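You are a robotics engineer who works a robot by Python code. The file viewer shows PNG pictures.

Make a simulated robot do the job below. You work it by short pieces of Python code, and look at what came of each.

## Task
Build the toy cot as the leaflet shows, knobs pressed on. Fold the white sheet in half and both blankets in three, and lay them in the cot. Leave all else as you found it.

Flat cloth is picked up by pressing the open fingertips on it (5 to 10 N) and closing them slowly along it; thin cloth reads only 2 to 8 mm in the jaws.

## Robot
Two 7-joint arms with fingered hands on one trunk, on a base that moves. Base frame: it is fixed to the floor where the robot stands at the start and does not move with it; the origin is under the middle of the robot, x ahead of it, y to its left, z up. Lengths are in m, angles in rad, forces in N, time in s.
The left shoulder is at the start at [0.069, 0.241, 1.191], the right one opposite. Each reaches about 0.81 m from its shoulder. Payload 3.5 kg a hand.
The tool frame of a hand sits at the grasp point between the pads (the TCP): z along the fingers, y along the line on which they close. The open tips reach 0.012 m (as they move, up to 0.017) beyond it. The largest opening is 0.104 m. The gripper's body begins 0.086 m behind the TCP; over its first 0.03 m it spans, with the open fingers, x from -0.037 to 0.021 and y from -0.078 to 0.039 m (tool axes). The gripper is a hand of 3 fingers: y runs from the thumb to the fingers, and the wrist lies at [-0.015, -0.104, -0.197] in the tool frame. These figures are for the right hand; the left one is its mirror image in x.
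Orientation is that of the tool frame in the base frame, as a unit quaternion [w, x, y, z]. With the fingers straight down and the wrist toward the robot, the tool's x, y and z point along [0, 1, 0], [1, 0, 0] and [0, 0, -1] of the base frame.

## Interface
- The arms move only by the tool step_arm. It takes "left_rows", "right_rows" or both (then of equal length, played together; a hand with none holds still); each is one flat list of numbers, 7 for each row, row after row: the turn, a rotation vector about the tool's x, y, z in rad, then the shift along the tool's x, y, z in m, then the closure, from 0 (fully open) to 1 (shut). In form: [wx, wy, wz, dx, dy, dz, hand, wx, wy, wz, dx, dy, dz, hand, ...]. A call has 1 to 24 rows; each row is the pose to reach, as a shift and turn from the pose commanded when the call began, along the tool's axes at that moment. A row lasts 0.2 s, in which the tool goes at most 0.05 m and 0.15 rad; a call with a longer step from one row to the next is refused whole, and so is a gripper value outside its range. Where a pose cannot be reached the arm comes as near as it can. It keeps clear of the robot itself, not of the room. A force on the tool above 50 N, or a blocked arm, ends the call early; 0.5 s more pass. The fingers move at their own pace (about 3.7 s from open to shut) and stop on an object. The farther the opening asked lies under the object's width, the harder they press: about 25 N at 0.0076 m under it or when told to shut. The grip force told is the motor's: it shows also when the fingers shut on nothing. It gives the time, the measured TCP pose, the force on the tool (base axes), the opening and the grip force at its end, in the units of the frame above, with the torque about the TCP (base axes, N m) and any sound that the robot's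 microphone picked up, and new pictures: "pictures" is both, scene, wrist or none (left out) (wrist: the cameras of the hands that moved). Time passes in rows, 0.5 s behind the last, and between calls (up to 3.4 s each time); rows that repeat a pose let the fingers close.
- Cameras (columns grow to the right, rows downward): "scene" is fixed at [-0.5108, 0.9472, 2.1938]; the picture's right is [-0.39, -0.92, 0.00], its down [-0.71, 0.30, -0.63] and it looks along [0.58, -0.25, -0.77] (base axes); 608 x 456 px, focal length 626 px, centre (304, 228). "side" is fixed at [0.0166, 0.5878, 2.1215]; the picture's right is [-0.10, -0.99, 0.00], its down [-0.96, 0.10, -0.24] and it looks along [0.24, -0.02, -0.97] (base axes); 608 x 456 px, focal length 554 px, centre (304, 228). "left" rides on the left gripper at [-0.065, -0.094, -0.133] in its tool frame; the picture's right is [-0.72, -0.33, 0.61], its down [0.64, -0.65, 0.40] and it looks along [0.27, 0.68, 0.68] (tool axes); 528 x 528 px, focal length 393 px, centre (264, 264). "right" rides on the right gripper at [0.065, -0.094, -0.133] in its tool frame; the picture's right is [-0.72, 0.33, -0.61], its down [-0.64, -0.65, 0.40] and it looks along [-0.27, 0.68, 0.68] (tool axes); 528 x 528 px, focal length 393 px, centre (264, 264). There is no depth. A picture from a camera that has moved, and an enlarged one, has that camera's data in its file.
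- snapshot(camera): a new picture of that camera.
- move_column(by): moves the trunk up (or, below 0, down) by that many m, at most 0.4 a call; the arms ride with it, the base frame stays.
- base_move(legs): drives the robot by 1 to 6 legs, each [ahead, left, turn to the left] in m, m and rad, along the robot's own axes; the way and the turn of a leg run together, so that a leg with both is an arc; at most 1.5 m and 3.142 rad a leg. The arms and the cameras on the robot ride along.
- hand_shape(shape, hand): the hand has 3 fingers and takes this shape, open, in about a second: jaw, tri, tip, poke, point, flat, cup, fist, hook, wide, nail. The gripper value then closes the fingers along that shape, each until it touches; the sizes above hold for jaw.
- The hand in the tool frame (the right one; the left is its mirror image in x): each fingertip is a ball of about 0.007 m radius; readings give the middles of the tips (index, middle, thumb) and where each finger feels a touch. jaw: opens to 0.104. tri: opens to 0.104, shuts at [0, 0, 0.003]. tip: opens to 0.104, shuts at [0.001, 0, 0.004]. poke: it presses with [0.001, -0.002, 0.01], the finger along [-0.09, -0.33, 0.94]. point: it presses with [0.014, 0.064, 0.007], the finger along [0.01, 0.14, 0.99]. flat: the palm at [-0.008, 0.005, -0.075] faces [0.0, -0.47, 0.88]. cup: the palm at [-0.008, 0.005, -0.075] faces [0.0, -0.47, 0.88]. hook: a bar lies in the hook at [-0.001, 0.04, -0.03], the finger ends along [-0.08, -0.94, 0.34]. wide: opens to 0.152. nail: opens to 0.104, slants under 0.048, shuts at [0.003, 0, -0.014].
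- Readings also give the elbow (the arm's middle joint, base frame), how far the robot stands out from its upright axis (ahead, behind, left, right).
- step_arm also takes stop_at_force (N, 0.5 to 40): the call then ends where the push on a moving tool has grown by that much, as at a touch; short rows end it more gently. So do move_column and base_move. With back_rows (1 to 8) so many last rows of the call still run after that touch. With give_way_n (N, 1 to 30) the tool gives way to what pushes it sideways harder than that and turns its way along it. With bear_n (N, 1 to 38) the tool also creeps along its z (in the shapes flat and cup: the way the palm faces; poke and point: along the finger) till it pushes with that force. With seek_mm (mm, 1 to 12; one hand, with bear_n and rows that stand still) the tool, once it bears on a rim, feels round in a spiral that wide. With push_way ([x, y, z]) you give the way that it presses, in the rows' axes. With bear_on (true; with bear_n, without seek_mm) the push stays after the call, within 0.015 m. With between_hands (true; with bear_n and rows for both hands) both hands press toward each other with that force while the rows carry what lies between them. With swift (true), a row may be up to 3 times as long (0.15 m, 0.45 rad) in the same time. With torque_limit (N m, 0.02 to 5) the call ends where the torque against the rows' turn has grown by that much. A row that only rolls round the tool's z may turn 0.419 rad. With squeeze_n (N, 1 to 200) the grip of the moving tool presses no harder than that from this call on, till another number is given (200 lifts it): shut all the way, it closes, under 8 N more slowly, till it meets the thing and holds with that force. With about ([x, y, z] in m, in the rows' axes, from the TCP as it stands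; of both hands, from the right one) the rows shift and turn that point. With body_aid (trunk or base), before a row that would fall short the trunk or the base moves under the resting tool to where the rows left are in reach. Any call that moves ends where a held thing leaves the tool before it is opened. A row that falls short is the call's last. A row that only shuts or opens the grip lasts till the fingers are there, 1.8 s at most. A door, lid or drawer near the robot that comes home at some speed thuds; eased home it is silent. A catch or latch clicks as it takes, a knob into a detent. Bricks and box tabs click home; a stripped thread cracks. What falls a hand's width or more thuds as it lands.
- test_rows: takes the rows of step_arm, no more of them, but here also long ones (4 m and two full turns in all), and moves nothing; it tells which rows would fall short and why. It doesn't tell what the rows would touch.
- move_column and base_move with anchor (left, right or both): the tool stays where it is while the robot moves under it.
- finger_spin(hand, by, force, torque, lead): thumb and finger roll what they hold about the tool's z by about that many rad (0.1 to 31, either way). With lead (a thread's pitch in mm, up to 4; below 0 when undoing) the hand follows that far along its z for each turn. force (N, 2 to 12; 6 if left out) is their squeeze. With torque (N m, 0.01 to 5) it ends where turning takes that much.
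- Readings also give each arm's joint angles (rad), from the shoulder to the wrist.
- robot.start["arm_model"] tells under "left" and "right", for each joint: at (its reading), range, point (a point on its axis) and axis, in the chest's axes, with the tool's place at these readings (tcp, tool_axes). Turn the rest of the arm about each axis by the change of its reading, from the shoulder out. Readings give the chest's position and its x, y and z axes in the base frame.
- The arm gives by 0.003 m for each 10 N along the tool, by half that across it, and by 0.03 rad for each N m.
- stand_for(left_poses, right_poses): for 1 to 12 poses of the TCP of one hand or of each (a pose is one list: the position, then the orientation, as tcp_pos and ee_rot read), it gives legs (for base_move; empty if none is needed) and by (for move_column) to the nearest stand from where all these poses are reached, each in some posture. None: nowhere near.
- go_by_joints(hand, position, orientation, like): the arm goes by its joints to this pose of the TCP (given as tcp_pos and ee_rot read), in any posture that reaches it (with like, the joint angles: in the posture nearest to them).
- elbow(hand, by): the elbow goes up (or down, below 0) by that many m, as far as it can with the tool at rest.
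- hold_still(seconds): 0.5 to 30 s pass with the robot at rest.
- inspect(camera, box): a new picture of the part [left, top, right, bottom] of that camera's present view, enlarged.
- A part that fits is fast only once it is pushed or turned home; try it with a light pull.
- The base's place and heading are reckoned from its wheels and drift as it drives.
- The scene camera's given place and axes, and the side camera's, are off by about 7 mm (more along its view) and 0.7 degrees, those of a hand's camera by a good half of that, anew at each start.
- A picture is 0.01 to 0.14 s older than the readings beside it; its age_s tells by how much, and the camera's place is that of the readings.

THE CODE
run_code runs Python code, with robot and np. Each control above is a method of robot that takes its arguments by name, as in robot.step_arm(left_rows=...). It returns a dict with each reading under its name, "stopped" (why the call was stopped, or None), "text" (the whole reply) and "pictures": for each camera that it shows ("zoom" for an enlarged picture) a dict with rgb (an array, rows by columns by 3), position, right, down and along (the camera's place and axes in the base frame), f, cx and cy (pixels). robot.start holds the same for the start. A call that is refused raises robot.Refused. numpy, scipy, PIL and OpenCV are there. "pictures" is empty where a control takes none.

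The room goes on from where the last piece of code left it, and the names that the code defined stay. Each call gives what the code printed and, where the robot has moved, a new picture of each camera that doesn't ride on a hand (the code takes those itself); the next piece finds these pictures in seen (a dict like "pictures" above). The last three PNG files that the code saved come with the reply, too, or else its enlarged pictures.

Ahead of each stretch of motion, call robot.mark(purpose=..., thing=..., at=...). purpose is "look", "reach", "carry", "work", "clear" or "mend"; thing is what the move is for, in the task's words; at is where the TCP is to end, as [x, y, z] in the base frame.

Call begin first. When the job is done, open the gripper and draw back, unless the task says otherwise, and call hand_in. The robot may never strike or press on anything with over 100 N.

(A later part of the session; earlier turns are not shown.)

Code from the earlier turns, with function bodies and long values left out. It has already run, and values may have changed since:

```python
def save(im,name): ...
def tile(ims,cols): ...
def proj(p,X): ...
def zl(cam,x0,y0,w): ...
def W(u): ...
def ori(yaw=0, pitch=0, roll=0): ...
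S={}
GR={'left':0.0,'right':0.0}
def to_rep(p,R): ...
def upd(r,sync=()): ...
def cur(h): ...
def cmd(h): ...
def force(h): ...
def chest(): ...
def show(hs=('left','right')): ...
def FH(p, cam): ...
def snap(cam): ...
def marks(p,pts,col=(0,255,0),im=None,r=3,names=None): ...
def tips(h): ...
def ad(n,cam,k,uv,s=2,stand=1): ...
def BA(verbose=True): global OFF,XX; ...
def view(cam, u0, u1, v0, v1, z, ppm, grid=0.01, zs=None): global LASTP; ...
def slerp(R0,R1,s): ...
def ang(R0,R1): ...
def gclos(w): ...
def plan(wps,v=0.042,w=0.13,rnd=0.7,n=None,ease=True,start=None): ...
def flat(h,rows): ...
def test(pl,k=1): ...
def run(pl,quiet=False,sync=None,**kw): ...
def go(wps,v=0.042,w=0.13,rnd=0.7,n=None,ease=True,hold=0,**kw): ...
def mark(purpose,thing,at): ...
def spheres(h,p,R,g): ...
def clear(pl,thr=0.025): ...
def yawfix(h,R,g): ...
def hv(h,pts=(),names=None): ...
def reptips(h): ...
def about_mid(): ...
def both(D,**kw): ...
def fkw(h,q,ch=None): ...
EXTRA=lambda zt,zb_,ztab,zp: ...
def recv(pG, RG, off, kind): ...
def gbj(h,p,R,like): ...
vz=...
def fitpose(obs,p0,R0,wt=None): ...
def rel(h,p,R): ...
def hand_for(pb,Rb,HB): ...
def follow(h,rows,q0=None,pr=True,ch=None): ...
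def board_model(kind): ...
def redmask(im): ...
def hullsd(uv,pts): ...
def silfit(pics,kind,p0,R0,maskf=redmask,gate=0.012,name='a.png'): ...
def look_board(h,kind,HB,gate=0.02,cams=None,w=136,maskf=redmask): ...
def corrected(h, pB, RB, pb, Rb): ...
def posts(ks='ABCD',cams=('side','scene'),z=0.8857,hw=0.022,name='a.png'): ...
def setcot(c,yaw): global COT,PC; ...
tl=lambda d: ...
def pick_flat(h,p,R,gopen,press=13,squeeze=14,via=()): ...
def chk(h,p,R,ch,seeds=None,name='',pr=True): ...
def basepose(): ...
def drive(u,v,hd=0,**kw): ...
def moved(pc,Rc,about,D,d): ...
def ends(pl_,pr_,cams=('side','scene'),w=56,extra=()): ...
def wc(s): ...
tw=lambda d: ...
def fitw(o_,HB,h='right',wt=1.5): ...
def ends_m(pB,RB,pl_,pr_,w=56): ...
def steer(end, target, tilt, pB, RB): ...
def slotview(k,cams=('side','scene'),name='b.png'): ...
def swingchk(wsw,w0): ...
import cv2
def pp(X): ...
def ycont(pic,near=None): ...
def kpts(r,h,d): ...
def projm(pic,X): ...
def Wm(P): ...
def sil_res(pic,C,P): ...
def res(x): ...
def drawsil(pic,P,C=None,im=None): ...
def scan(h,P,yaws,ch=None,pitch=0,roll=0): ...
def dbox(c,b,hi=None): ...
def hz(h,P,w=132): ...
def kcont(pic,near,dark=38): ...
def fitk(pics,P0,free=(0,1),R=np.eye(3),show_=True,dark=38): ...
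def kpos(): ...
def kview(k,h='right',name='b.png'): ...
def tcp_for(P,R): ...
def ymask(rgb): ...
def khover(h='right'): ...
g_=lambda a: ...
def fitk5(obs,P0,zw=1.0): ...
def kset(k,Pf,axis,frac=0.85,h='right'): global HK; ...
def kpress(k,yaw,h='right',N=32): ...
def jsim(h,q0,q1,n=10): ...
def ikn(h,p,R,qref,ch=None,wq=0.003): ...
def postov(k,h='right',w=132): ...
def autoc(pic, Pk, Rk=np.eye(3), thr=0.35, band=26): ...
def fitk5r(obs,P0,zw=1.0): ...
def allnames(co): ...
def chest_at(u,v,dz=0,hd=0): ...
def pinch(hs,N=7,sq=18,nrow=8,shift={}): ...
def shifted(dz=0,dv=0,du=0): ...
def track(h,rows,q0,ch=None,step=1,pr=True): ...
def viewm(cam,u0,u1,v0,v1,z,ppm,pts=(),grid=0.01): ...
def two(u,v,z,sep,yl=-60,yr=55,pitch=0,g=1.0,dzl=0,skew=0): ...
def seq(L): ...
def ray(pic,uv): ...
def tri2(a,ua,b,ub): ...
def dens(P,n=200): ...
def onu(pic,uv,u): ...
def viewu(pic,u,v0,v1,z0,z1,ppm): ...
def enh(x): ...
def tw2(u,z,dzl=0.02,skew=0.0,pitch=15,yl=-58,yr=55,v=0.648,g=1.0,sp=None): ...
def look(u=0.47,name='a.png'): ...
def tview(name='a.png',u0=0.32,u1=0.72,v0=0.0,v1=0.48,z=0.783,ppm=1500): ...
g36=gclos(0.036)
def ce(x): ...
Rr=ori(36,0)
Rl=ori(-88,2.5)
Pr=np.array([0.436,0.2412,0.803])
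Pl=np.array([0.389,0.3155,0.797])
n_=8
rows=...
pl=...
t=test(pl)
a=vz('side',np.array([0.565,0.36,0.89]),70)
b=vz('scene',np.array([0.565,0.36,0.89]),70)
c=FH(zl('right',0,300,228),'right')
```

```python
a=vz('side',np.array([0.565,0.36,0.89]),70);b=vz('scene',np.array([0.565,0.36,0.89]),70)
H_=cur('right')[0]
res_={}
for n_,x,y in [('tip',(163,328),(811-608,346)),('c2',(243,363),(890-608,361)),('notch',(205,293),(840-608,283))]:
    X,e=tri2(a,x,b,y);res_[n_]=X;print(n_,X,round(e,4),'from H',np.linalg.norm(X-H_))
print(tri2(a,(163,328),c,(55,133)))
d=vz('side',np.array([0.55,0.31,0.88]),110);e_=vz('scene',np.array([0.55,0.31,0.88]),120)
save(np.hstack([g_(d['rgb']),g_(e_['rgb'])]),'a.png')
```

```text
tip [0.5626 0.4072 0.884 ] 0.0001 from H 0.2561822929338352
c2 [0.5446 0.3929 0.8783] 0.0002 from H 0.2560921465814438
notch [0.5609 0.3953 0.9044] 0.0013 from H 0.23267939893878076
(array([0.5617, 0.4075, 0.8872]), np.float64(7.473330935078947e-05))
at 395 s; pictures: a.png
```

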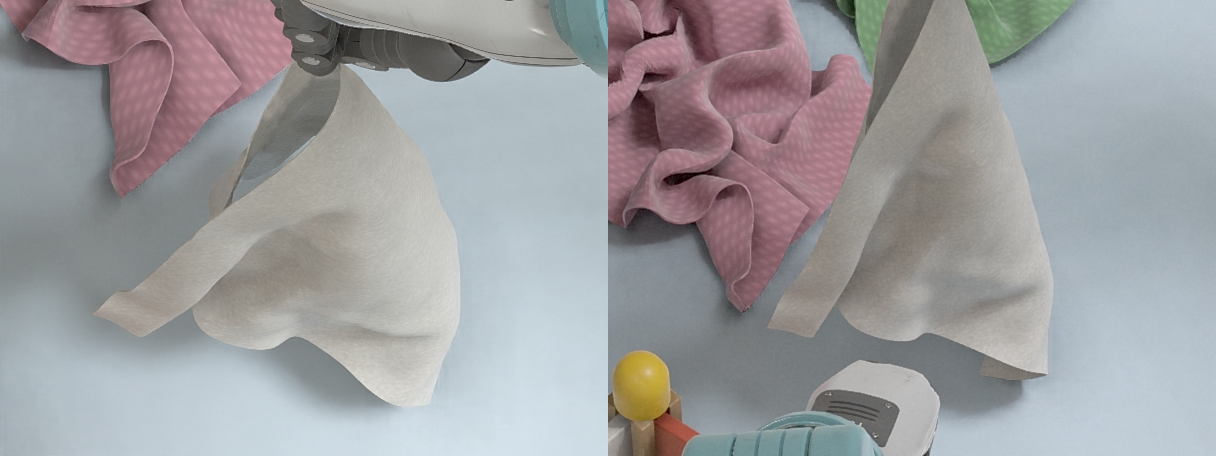

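```python
def frame(x,z):
    z=np.array(z,float);z/=np.linalg.norm(z);x=np.array(x,float);x-=z*(x@z);x/=np.linalg.norm(x);return np.c_[x,np.cross(z,x),z]
Rn=frame([0,0.3,-0.95],[0.25,-0.92,-0.3]);print(Rn)
plt_=plan({'left':[(np.array([0.42,0.44,1.07]),Rn,g36),(np.array([0.44,0.32,1.05]),Rn,g36),(np.array([0.46,0.42,1.16]),slerp(Rn,ori(-15,10),0.5),1.0),(np.array([0.48,0.42,1.2]),ori(-15,10),1.0)]})
track('left',plt_['left'],S['left_joint angles'],None,3);clear(plt_,0.03)
plr=plan({'right':[(np.array([0.50,0.25,1.28]),ori(78,14),1.0),(np.array([0.48,0.19,1.2]),ori(15,10),1.0)]})
track('right',plr['right'],S['right_joint angles'],None,3)
```

```text
[[-0.0023  0.9682  0.2501]
 [ 0.3095  0.2385 -0.9205]
 [-0.9509  0.0753 -0.3002]]
0 [0.391 0.518 1.002] e 0.0 [ 0.85  1.24 -0.96  2.16  1.46 -0.88 -0.23] elb [0.14 0.82 1.2 ] m 0.36 4
3 [0.397 0.5   1.017] e 0.0 [ 0.77  1.29 -0.93  2.13  1.61 -0.66 -0.08] elb [0.13 0.82 1.2 ] m 0.38 4
6 [0.404 0.482 1.033] e 0.0 [ 0.68  1.32 -0.93  2.14  1.69 -0.4   0.13] elb [0.11 0.83 1.2 ] m 0.37 4
9 [0.411 0.464 1.049] e 0.0006 [ 0.5   1.31 -0.85  2.2   1.34 -0.17  0.72] elb [0.1  0.83 1.19] m 0.32 4
12 [0.418 0.445 1.064] e 0.0001 [-0.02  0.95 -0.27  2.28  0.84 -0.37  1.24] elb [0.06 0.78 1.09] m 0.23 4
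15 [0.433 0.363 1.058] e 0.0 [ 0.05  0.49 -0.37  2.27  0.49 -0.63  1.32] elb [0.06 0.67 1.  ] m 0.25 4
18 [0.448 0.358 1.092] e 0.0 [ 0.3   0.51 -0.42  2.33  0.5  -0.98  1.29] elb [0.13 0.68 1.02] m 0.19 4
21 [0.459 0.413 1.154] e 0.0 [ 0.7   0.68 -0.41  2.34  0.8  -1.35  1.16] elb [0.21 0.72 1.09] m 0.18 4
24 [0.471 0.42  1.182] e 0.0 [ 1.06  0.62 -0.59  2.23  0.85 -1.65  0.98] elb [0.27 0.7  1.15] m 0.28 4
27 [0.48 0.42 1.2 ] e 0.0 [ 1.28  0.54 -0.74  2.13  0.83 -1.82  0.83] elb [0.3  0.68 1.2 ] m 0.19 6
rows 28 close: {}
0 [0.547 0.307 1.129] e 0.0 [ 1.45  0.43 -1.24  1.72  0.93 -1.08  0.62] elb [ 0.32 -0.04  1.23] m 0.79 4
3 [0.522 0.276 1.21 ] e 0.0001 [ 1.54  0.52 -1.07  1.65  1.46 -1.13  0.05] elb [ 0.32 -0.07  1.26] m 0.87 4
6 [0.5   0.247 1.272] e 0.0 [ 1.61  0.52 -0.94  1.52  1.75 -1.32 -0.26] elb [ 0.32 -0.07  1.28] m 0.68 6
9 [0.492 0.226 1.248] e 0.0001 [ 1.59  0.66 -1.    1.81  1.48 -1.25  0.21] elb [ 0.3  -0.11  1.28] m 0.71 4
12 [0.485 0.206 1.221] e 0.0 [ 1.59  0.71 -1.07  2.02  1.18 -1.37  0.72] elb [ 0.29 -0.12  1.27] m 0.49 4
15 [0.48 0.19 1.2 ] e 0.0 [ 1.6   0.69 -1.14  2.12  1.01 -1.55  1.05] elb [ 0.29 -0.11  1.27] m 0.4 4
at 395 s; pictures: none, as the robot has not moved
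```

```python
Rn=frame([0,0.3,-0.95],[0.1,-0.93,-0.33])
pl=plan({'right':[(np.array([0.51,0.26,1.21]),ori(58,14),1.0),(np.array([0.49,0.23,1.28]),ori(86,12),1.0)],
         'left':[(np.array([0.41,0.48,1.05]),slerp(cmd('left')[1],Rn,0.5),g36),(np.array([0.425,0.42,1.085]),Rn,g36)]},v=0.025,w=0.09)
t=test(pl);clear(pl,0.04);print(len(pl['left']))
if t.startswith('every'):
    run(pl)
    save(np.hstack([g_(vz('scene',np.array([0.46,0.27,1.08]),190)['rgb']),g_(vz('side',np.array([0.46,0.27,1.08]),170)['rgb'])]),'a.png')
    save(np.hstack([snap('left')['rgb'],snap('right')['rgb']]),'b.png')
```

```text
test: every row is in reach
left fingertips at the last pose, as now bent (base frame): [[0.229, 0.572, 1.09], [0.227, 0.577, 1.074], [0.184, 0.549, 1.084]]
right fingertips at the last pose, as now bent (base frame): [[0.334, 0.416, 1.277], [0.347, 0.423, 1.277], [0.343, 0.415, 1.277]]
rows 20 close: {}
20
t 399.3 stopped None
  right p [0.4883 0.2302 1.2804] err mm [-1.7  0.2  0.4] deg [0.  0.  0.2] F [-0.5  0.8 -1.1] w 0.0 g 24.8 q [ 1.66  0.49 -0.94  1.37  1.93 -1.47 -0.53] elb [ 0.32 -0.06  1.29]
  left p [0.4261 0.4195 1.0856] err mm [ 1.1 -0.5  0.6] deg [ 0.   0.2 -0.4] F [-1.5  0.9 -2.6] w 0.0346 g 0.0 q [ 0.32  1.08 -0.59  2.26  0.8  -0.34  1.56] elb [0.11 0.8  1.13]
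  | left joints allow a turn about the tool's z of: [6.283, -2.269]
  | right joints allow a turn about the tool's z of: [3.316, -0.873]
at 400 s; pictures: scene, side, a.png, b.png
```

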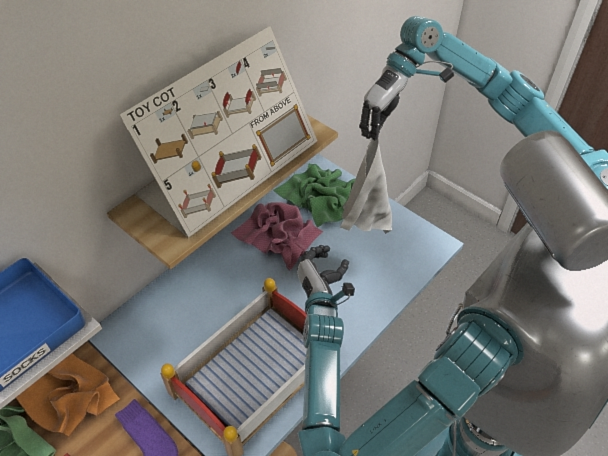

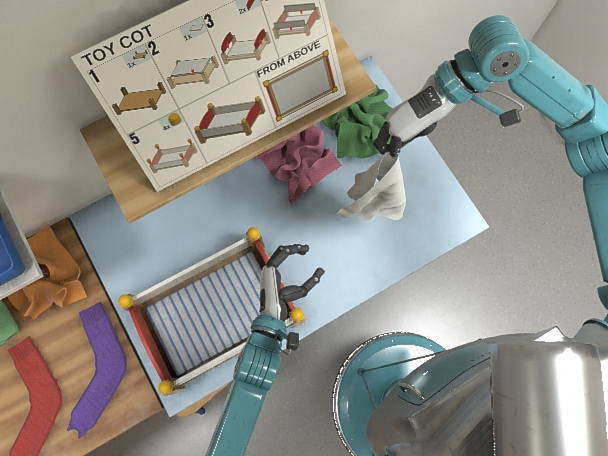

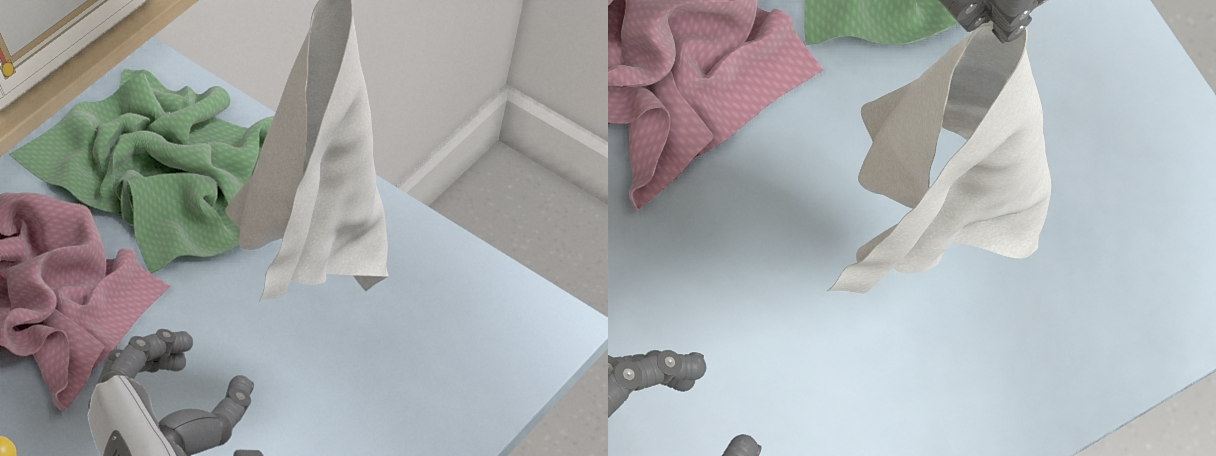

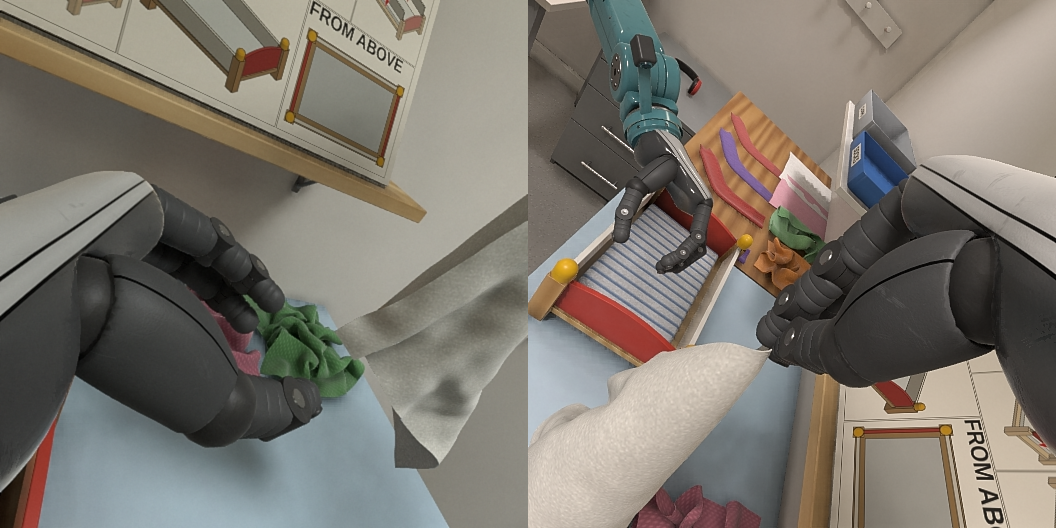

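```python
import inspect as _i
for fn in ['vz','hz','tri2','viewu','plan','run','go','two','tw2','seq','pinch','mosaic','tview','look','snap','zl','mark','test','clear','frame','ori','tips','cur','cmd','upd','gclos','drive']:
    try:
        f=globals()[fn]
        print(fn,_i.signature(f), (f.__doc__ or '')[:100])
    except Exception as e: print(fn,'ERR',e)
print(cur('left'),cur('right'))
```

```text
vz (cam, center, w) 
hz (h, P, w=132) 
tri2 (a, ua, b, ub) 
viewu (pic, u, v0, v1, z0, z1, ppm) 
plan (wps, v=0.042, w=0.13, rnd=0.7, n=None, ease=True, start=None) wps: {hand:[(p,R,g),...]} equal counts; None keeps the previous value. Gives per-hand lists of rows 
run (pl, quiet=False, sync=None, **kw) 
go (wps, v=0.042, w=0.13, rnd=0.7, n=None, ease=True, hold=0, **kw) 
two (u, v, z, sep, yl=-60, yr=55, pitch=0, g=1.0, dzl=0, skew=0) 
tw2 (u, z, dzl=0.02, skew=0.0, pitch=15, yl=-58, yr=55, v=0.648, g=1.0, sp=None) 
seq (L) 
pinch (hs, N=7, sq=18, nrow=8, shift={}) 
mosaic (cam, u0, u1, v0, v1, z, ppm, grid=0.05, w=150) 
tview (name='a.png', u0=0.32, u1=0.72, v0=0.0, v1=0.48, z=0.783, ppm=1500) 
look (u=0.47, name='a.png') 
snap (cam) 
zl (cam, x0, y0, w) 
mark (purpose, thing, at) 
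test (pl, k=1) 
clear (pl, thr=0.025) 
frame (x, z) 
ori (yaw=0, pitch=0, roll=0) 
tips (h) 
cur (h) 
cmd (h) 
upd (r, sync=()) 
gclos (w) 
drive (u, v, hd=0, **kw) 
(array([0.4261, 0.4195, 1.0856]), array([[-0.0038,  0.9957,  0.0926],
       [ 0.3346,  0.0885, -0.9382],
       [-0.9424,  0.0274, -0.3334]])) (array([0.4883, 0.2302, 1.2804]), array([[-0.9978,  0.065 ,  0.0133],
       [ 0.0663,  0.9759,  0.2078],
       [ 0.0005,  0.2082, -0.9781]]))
at 400 s; pictures: none, as the robot has not moved
```

```python
a=vz('side',(0.47,0.28,1.05),200); b=vz('scene',(0.47,0.28,1.05),200)
print(a['rgb'].shape,b['rgb'].shape)
save(tile([a['rgb'],b['rgb']],2),'a.png')
c=FH(zl('left',0,0,528),'left'); save(c['rgb'],'b.png')
save(tile([snap('side')['rgb'],snap('scene')['rgb']],2),'c.png')
```

```text
(456, 608, 3) (456, 608, 3)
at 404 s; pictures: a.png, b.png, c.png
```

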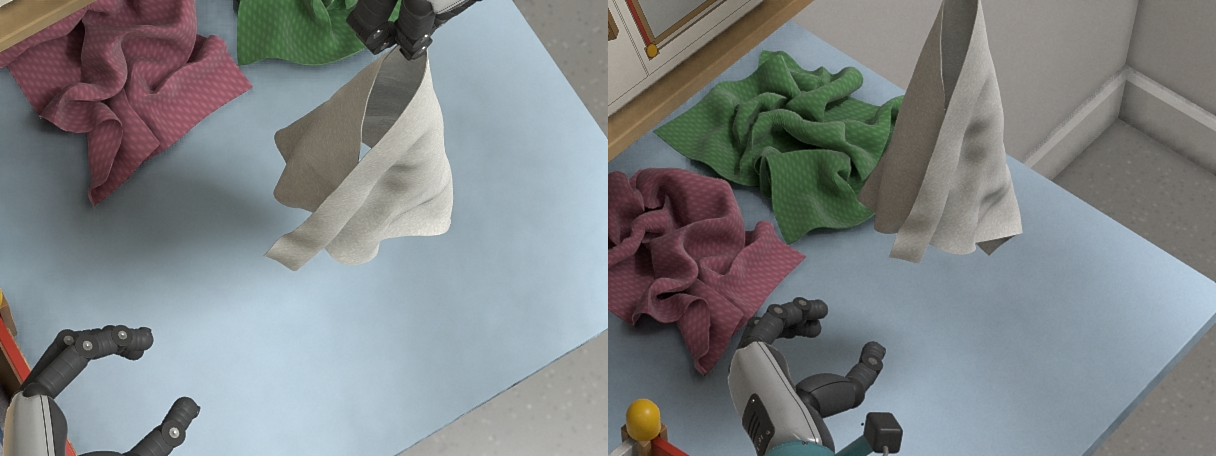

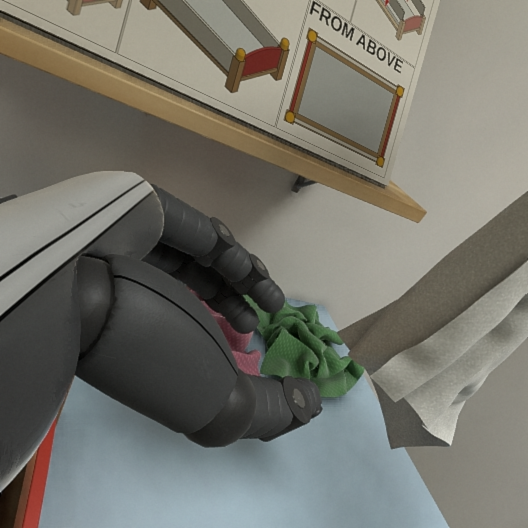

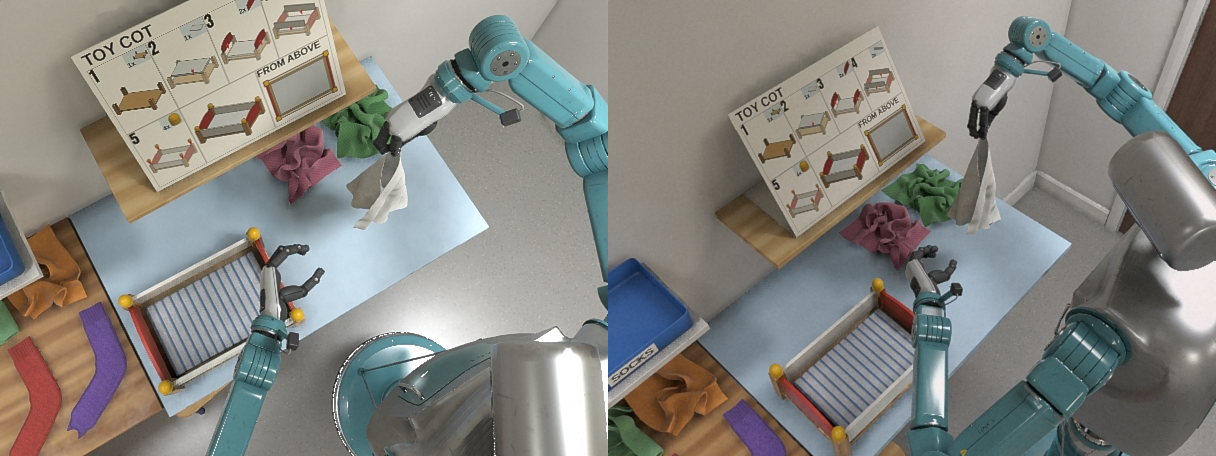

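```python
for nm,ua,ub,uc in [('N',(264,255),(281,257),(370,377)),('N2',(296,271),(310,262),(393,402))]:
    print(nm,tri2(a,ua,b,ub),tri2(a,ua,c,uc),tri2(b,ub,c,uc))
a2=vz('side',(0.45,0.31,1.06),100); b2=vz('scene',(0.45,0.31,1.06),100)
c2=hz('left',(0.45,0.30,1.06),176)
save(tile([g_(a2['rgb']),g_(b2['rgb']),g_(c2['rgb'])],2),'a.png')
print(tips('left'))
```

```text
N (array([0.47  , 0.3104, 1.0422]), np.float64(0.0014721644075299664)) (array([0.4656, 0.3055, 1.0346]), np.float64(0.014940049496873152)) (array([0.469 , 0.299 , 1.0302]), np.float64(0.013529453044973409))
N2 (array([0.4507, 0.2975, 1.04  ]), np.float64(0.00037841606749726127)) (array([0.4463, 0.2935, 1.0332]), np.float64(0.012605647119389796)) (array([0.4479, 0.2903, 1.0319]), np.float64(0.012701204067769896))
[[0.4514 0.4156 1.0911]
 [0.451  0.4216 1.0749]
 [0.4013 0.4147 1.0838]]
at 407 s; pictures: a.png
```

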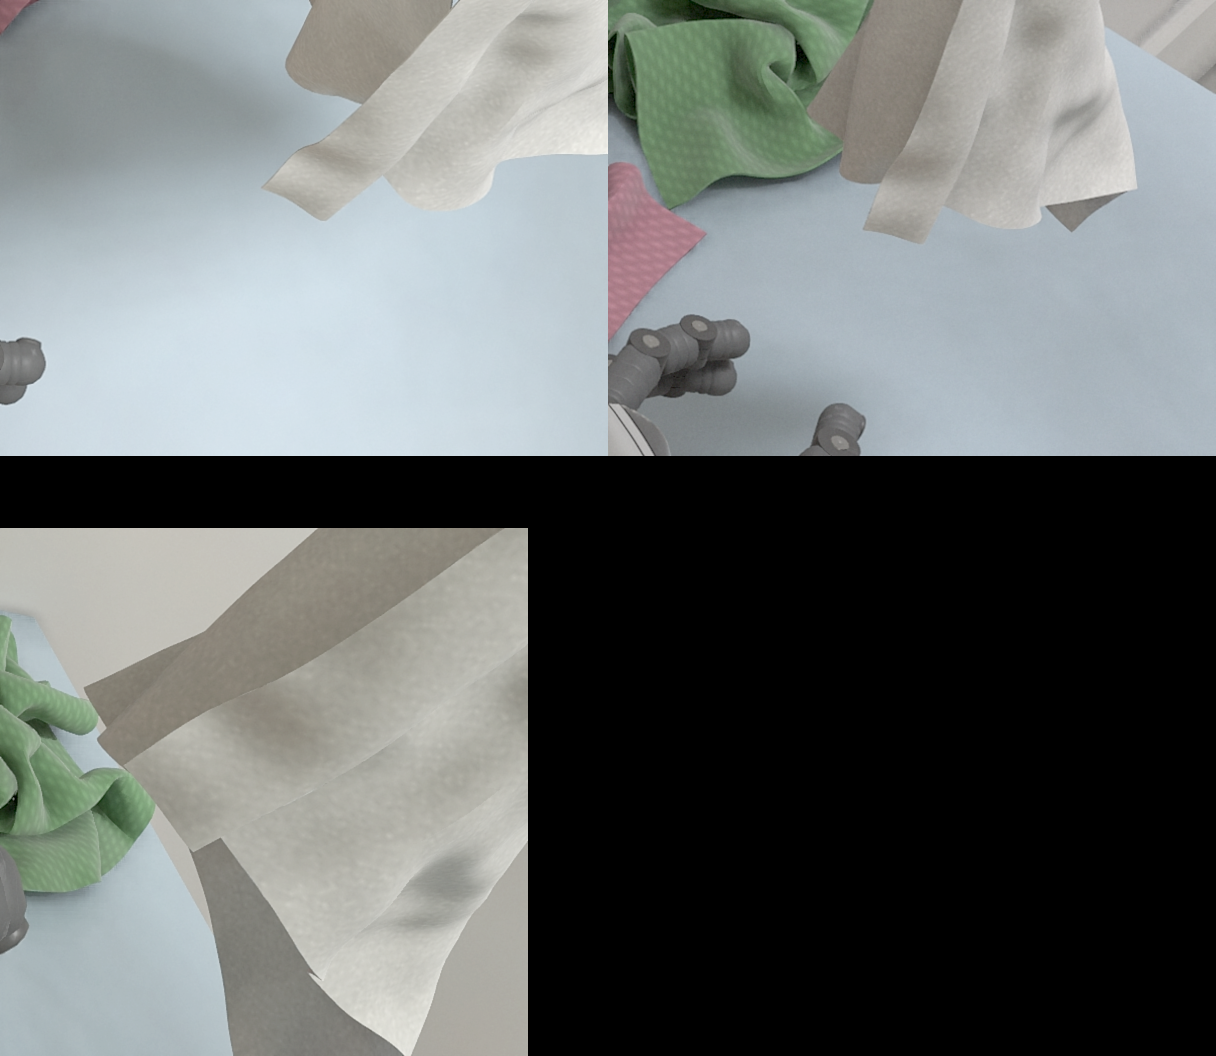

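```python
for nm,ua,ub,uc in [('N',(262,187),(864-608,229),(124,766-528)),('N2',(325,221),(924-608,243),(192,851-528))]:
    print(nm,tri2(a2,ua,b2,ub),tri2(a2,ua,c2,uc),tri2(b2,ub,c2,uc))
ims=[]
for k in range(3):
    r=robot.hold_still(seconds=0.7)
    a3=vz('side',(0.45,0.31,1.06),100);ims.append(g_(a3['rgb']))
    c3=hz('left',(0.45,0.30,1.06),176);ims.append(g_(c3['rgb']))
save(tile(ims,2),'a.png')
```

```text
N (array([0.4731, 0.311 , 1.0435]), np.float64(0.00041841190558463467)) (array([0.4745, 0.31  , 1.0376]), np.float64(0.00035177711859509214)) (array([0.4777, 0.3051, 1.0342]), np.float64(0.001125160296261013))
N2 (array([0.4532, 0.2981, 1.0393]), np.float64(0.0003360736768803402)) (array([0.4546, 0.297 , 1.0333]), np.float64(0.0003288185573408605)) (array([0.4579, 0.2914, 1.0293]), np.float64(0.0005097326283716329))
at 409 s; pictures: scene, side, a.png
```

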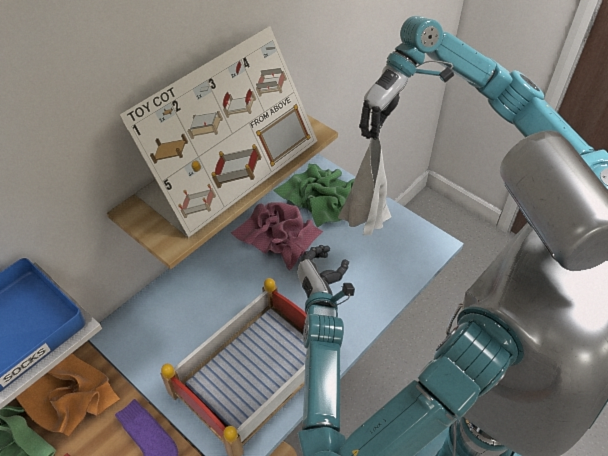

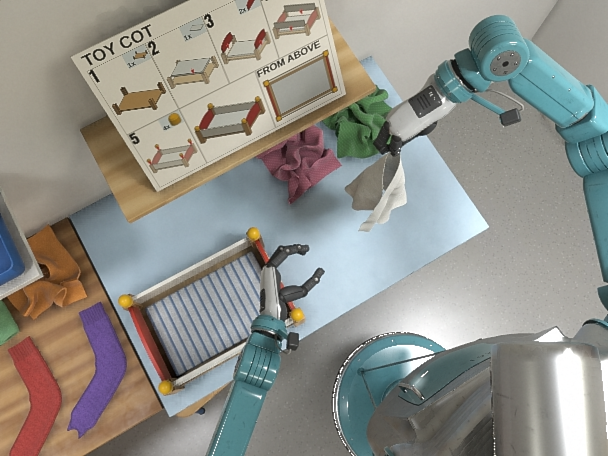

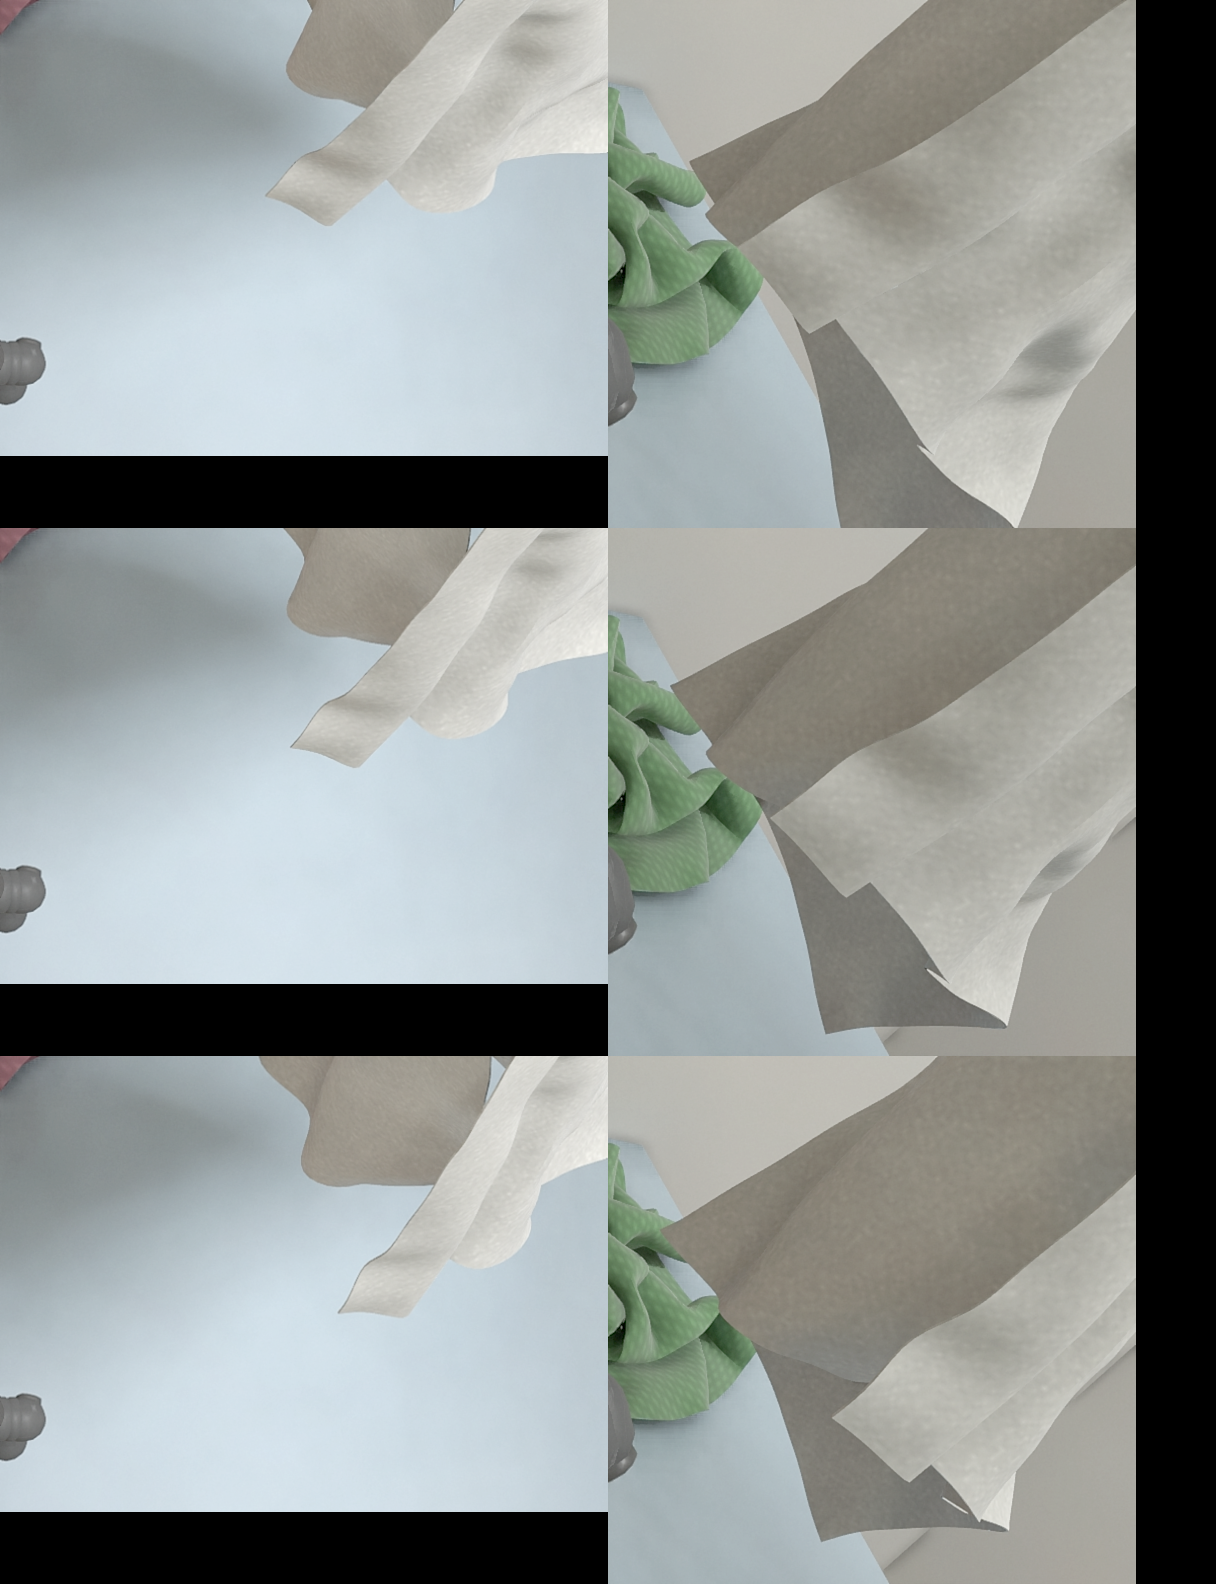

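```python
r=robot.hold_still(seconds=20)
ims=[]
for k in range(9):
    r=robot.hold_still(seconds=0.8)
    a3=vz('side',(0.45,0.31,1.06),100);ims.append(cv2.resize(g_(a3['rgb']),(405,304)))
save(tile(ims,3),'a.png')
```

```text
at 436 s; pictures: scene, side, a.png
```

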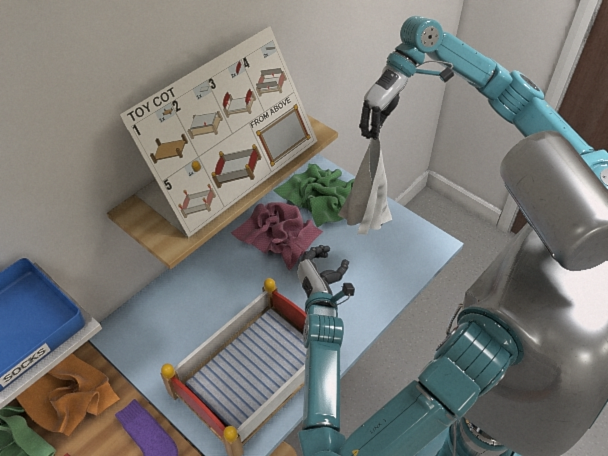

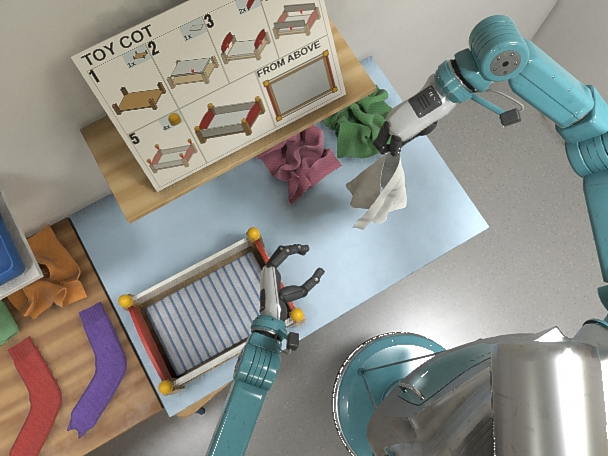

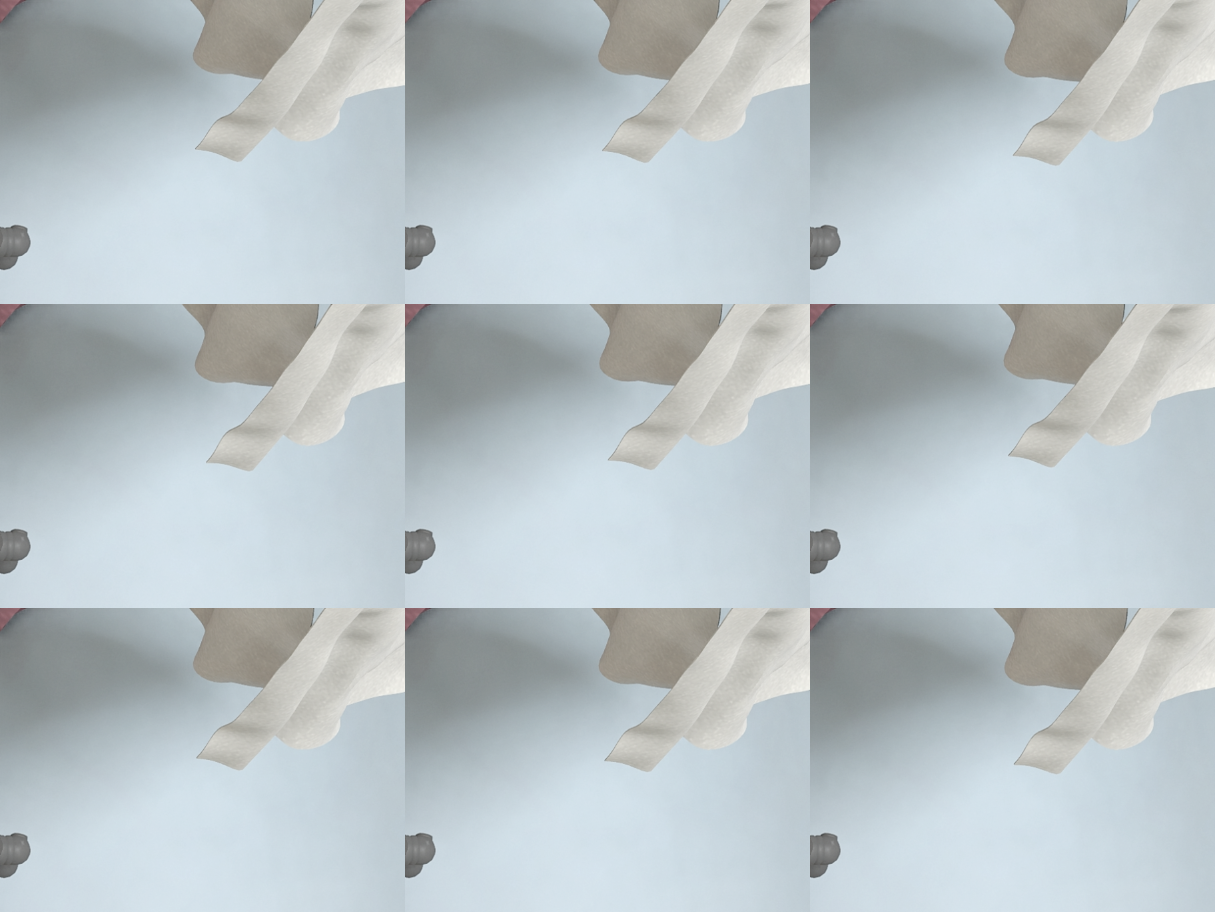

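```python
a2=vz('side',(0.45,0.30,1.07),100); b2=vz('scene',(0.45,0.30,1.07),100)
c2=hz('left',(0.45,0.30,1.06),176)
save(tile([g_(a2['rgb']),g_(b2['rgb']),g_(c2['rgb'])],2),'a.png')
c4=FH(zl('right',0,0,528),'right');save(c4['rgb'],'b.png')
```

```text
at 436 s; pictures: a.png, b.png
```

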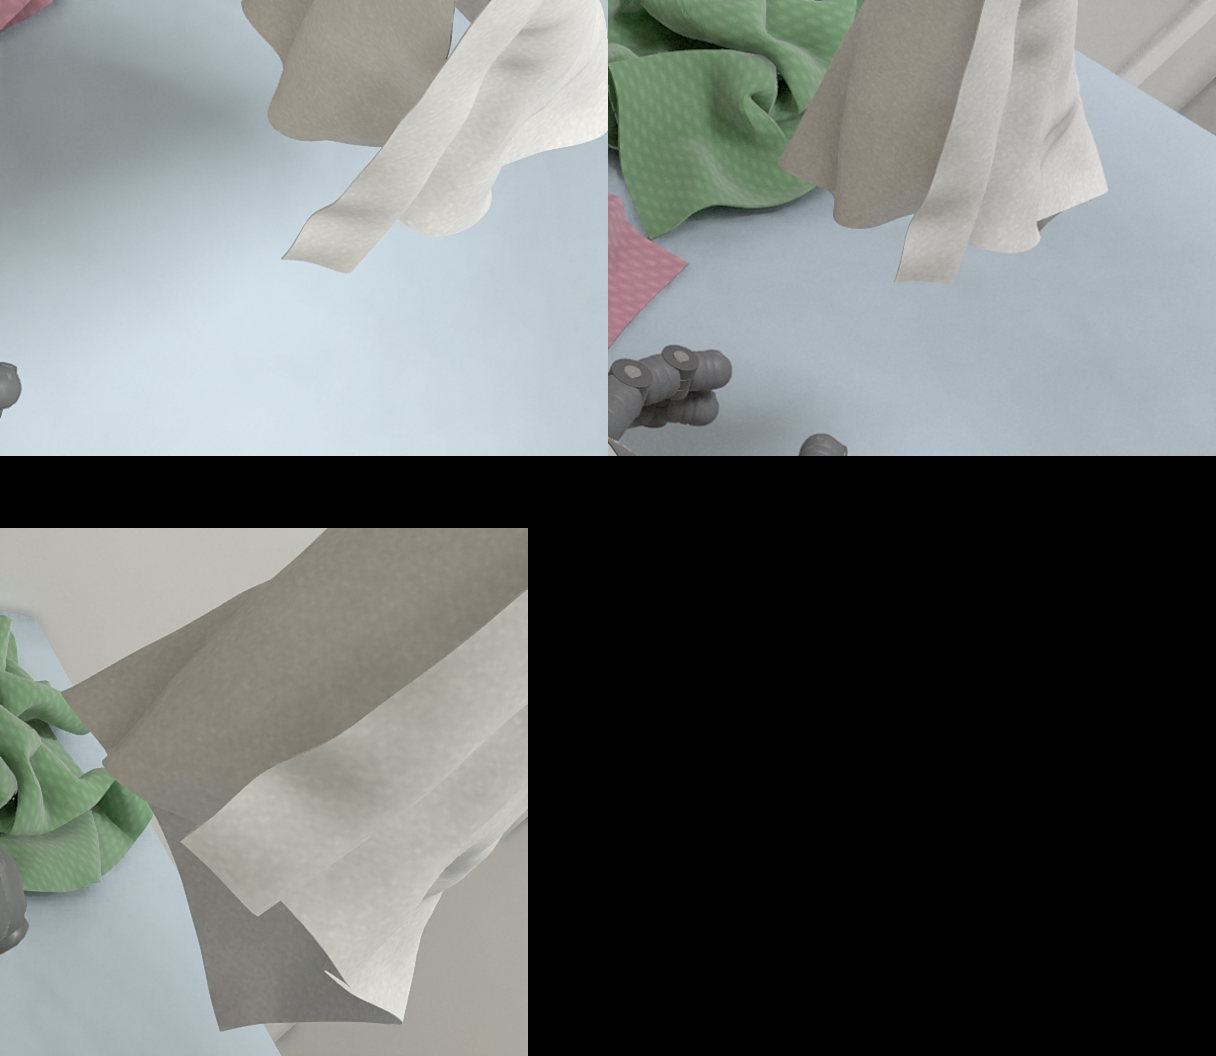

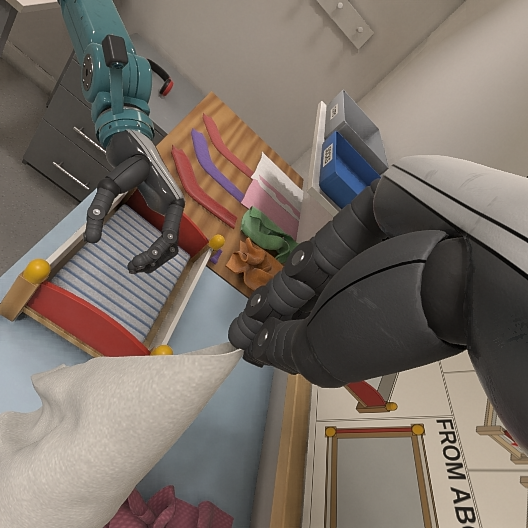

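```python
PT={}
for nm,ua,ub,uc in [('N',(281,259),(894-608,281),(181,841-528)),('N2',(349,273),(953-608,283),(258,916-528)),('K',(314,213),(912-608,221),(262,773-528))]:
    r1,r2,r3=tri2(a2,ua,b2,ub),tri2(a2,ua,c2,uc),tri2(b2,ub,c2,uc)
    print(nm,r1,r2,r3);PT[nm]=r2[0]
e1=PT['N2']-PT['N'];e2=PT['K']-PT['N'];print(e1,e2,np.linalg.norm(e1),np.linalg.norm(e2))
n=np.cross(e1,e2);n/=np.linalg.norm(n);print(n)
# check of the hand camera against own tips
pic=FH(zl('left',0,0,528),'left')
print([proj(pic,W(t)) for t in tips('left')])
print([proj(a2,W(t)) for t in tips('left')],[proj(b2,W(t)) for t in tips('left')])
save(pic['rgb'],'a.png')
```

```text
N (array([0.4518, 0.3074, 1.0444]), np.float64(6.459715618333316e-06)) (array([0.4528, 0.3062, 1.0385]), np.float64(7.824126902452905e-06)) (array([0.4562, 0.3009, 1.0346]), np.float64(8.409455430794661e-05))
N2 (array([0.4371, 0.2889, 1.0383]), np.float64(0.00039951352643651856)) (array([0.4378, 0.2879, 1.0337]), np.float64(0.00038303481066132846)) (array([0.44  , 0.2837, 1.0308]), np.float64(0.00042333134458631856))
K (array([0.4556, 0.2942, 1.0658]), np.float64(0.0005162011875204397)) (array([0.4576, 0.2928, 1.0581]), np.float64(0.0008007657849943912)) (array([0.4613, 0.2864, 1.0544]), np.float64(0.0011864149605153537))
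[-0.015  -0.0182 -0.0048] [ 0.0048 -0.0133  0.0196] 0.024073119386376702 0.024179183557040976
[-0.7302  0.4695  0.4964]
[array([276.1939, 297.3311]), array([250.8925, 319.2535]), array([305.7603, 395.9712])]
[array([  1.3333, 391.1563]), array([-14.5084, 412.0365]), array([ 84.3695, 529.5362])] [array([107.3117, 374.0139]), array([ 96.2229, 411.1313]), array([214.5246, 458.9656])]
at 436 s; pictures: a.png
```

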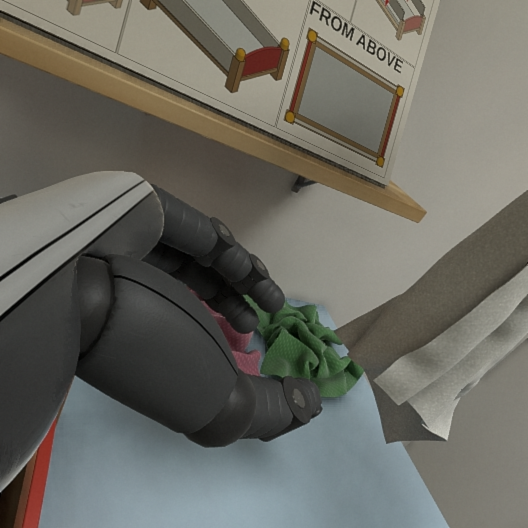

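```python
N0=np.array([0.453,0.306,1.040])
e1h=e1/np.linalg.norm(e1);e2h=e2/np.linalg.norm(e2)
G0=N0+0.014*e1h+0.019*e2h
yy=np.array([0.9,-0.33,-0.28]);zz=np.array([-0.38,-0.9,-0.2]);zz/=np.linalg.norm(zz);yy-=zz*(yy@zz);yy/=np.linalg.norm(yy)
Rg=np.c_[np.cross(yy,zz),yy,zz];print(Rg,G0)
Pg=G0-0.003*zz
pl=plan({'left':[(Pg-0.075*zz,Rg,GR['left']),(Pg-0.035*zz,Rg,GR['left']),(Pg,Rg,GR['left'])]},v=0.025)
print(len(pl['left']));print(test(pl));print(clear(pl,0.025))
```

```text
[[-0.1868  0.9055 -0.3811]
 [ 0.2876 -0.3205 -0.9025]
 [-0.9394 -0.2782 -0.2006]] [0.448  0.2849 1.0526]
9
test: every row is in reach
left fingertips at the last pose, as now bent (base frame): [[0.307, 0.451, 1.051], [0.302, 0.454, 1.035], [0.256, 0.449, 1.06]]
every row is in reach
left fingertips at the last pose, as now bent (base frame): [[0.307, 0.451, 1.051], [0.302, 0.454, 1.035], [0.256, 0.449, 1.06]]
rows 9 close: {}
None
at 436 s; pictures: scene, side
```

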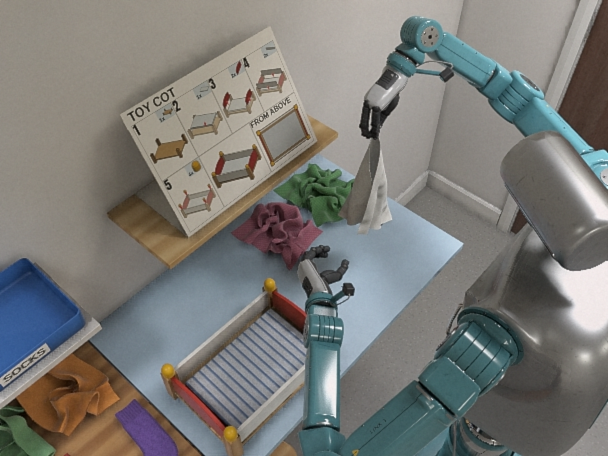

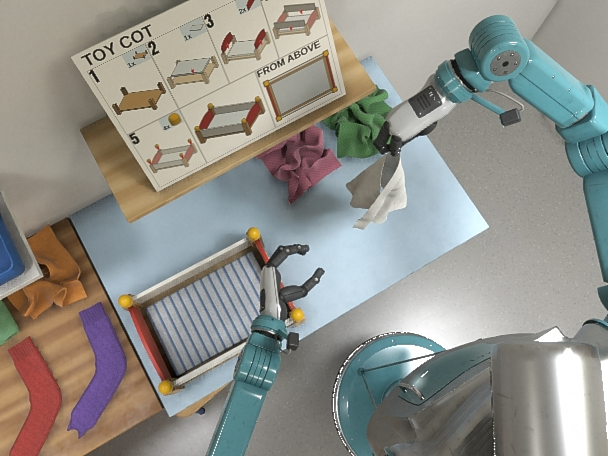

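```python
mark('reach','white sheet',Pg)
go({'left':[(Pg-0.075*zz,Rg,GR['left']),(Pg-0.032*zz,Rg,GR['left'])]},v=0.025)
a2=vz('side',(0.45,0.30,1.07),100); b2=vz('scene',(0.45,0.30,1.07),100)
c2=hz('left',(0.45,0.30,1.05),220)
save(tile([g_(a2['rgb']),g_(b2['rgb']),g_(c2['rgb'])],2),'a.png')
print(tips('left'))
```

```text
t 438.2 stopped None
  left p [0.4613 0.3161 1.0598] err mm [-0.1 -0.4  0.2] deg [ 0.2  0.1 -0.2] F [-0.   0.4 -2.7] w 0.0346 g 0.1 q [ 0.88  0.71 -1.02  1.7   1.9  -0.63  0.72] elb [0.23 0.72 1.11]
  | left joints allow a turn about the tool's z of: [1.745, -2.269]
[[0.4835 0.3023 1.0581]
 [0.4801 0.3077 1.0421]
 [0.4374 0.3217 1.0662]]
at 438 s; pictures: scene, side, a.png
```

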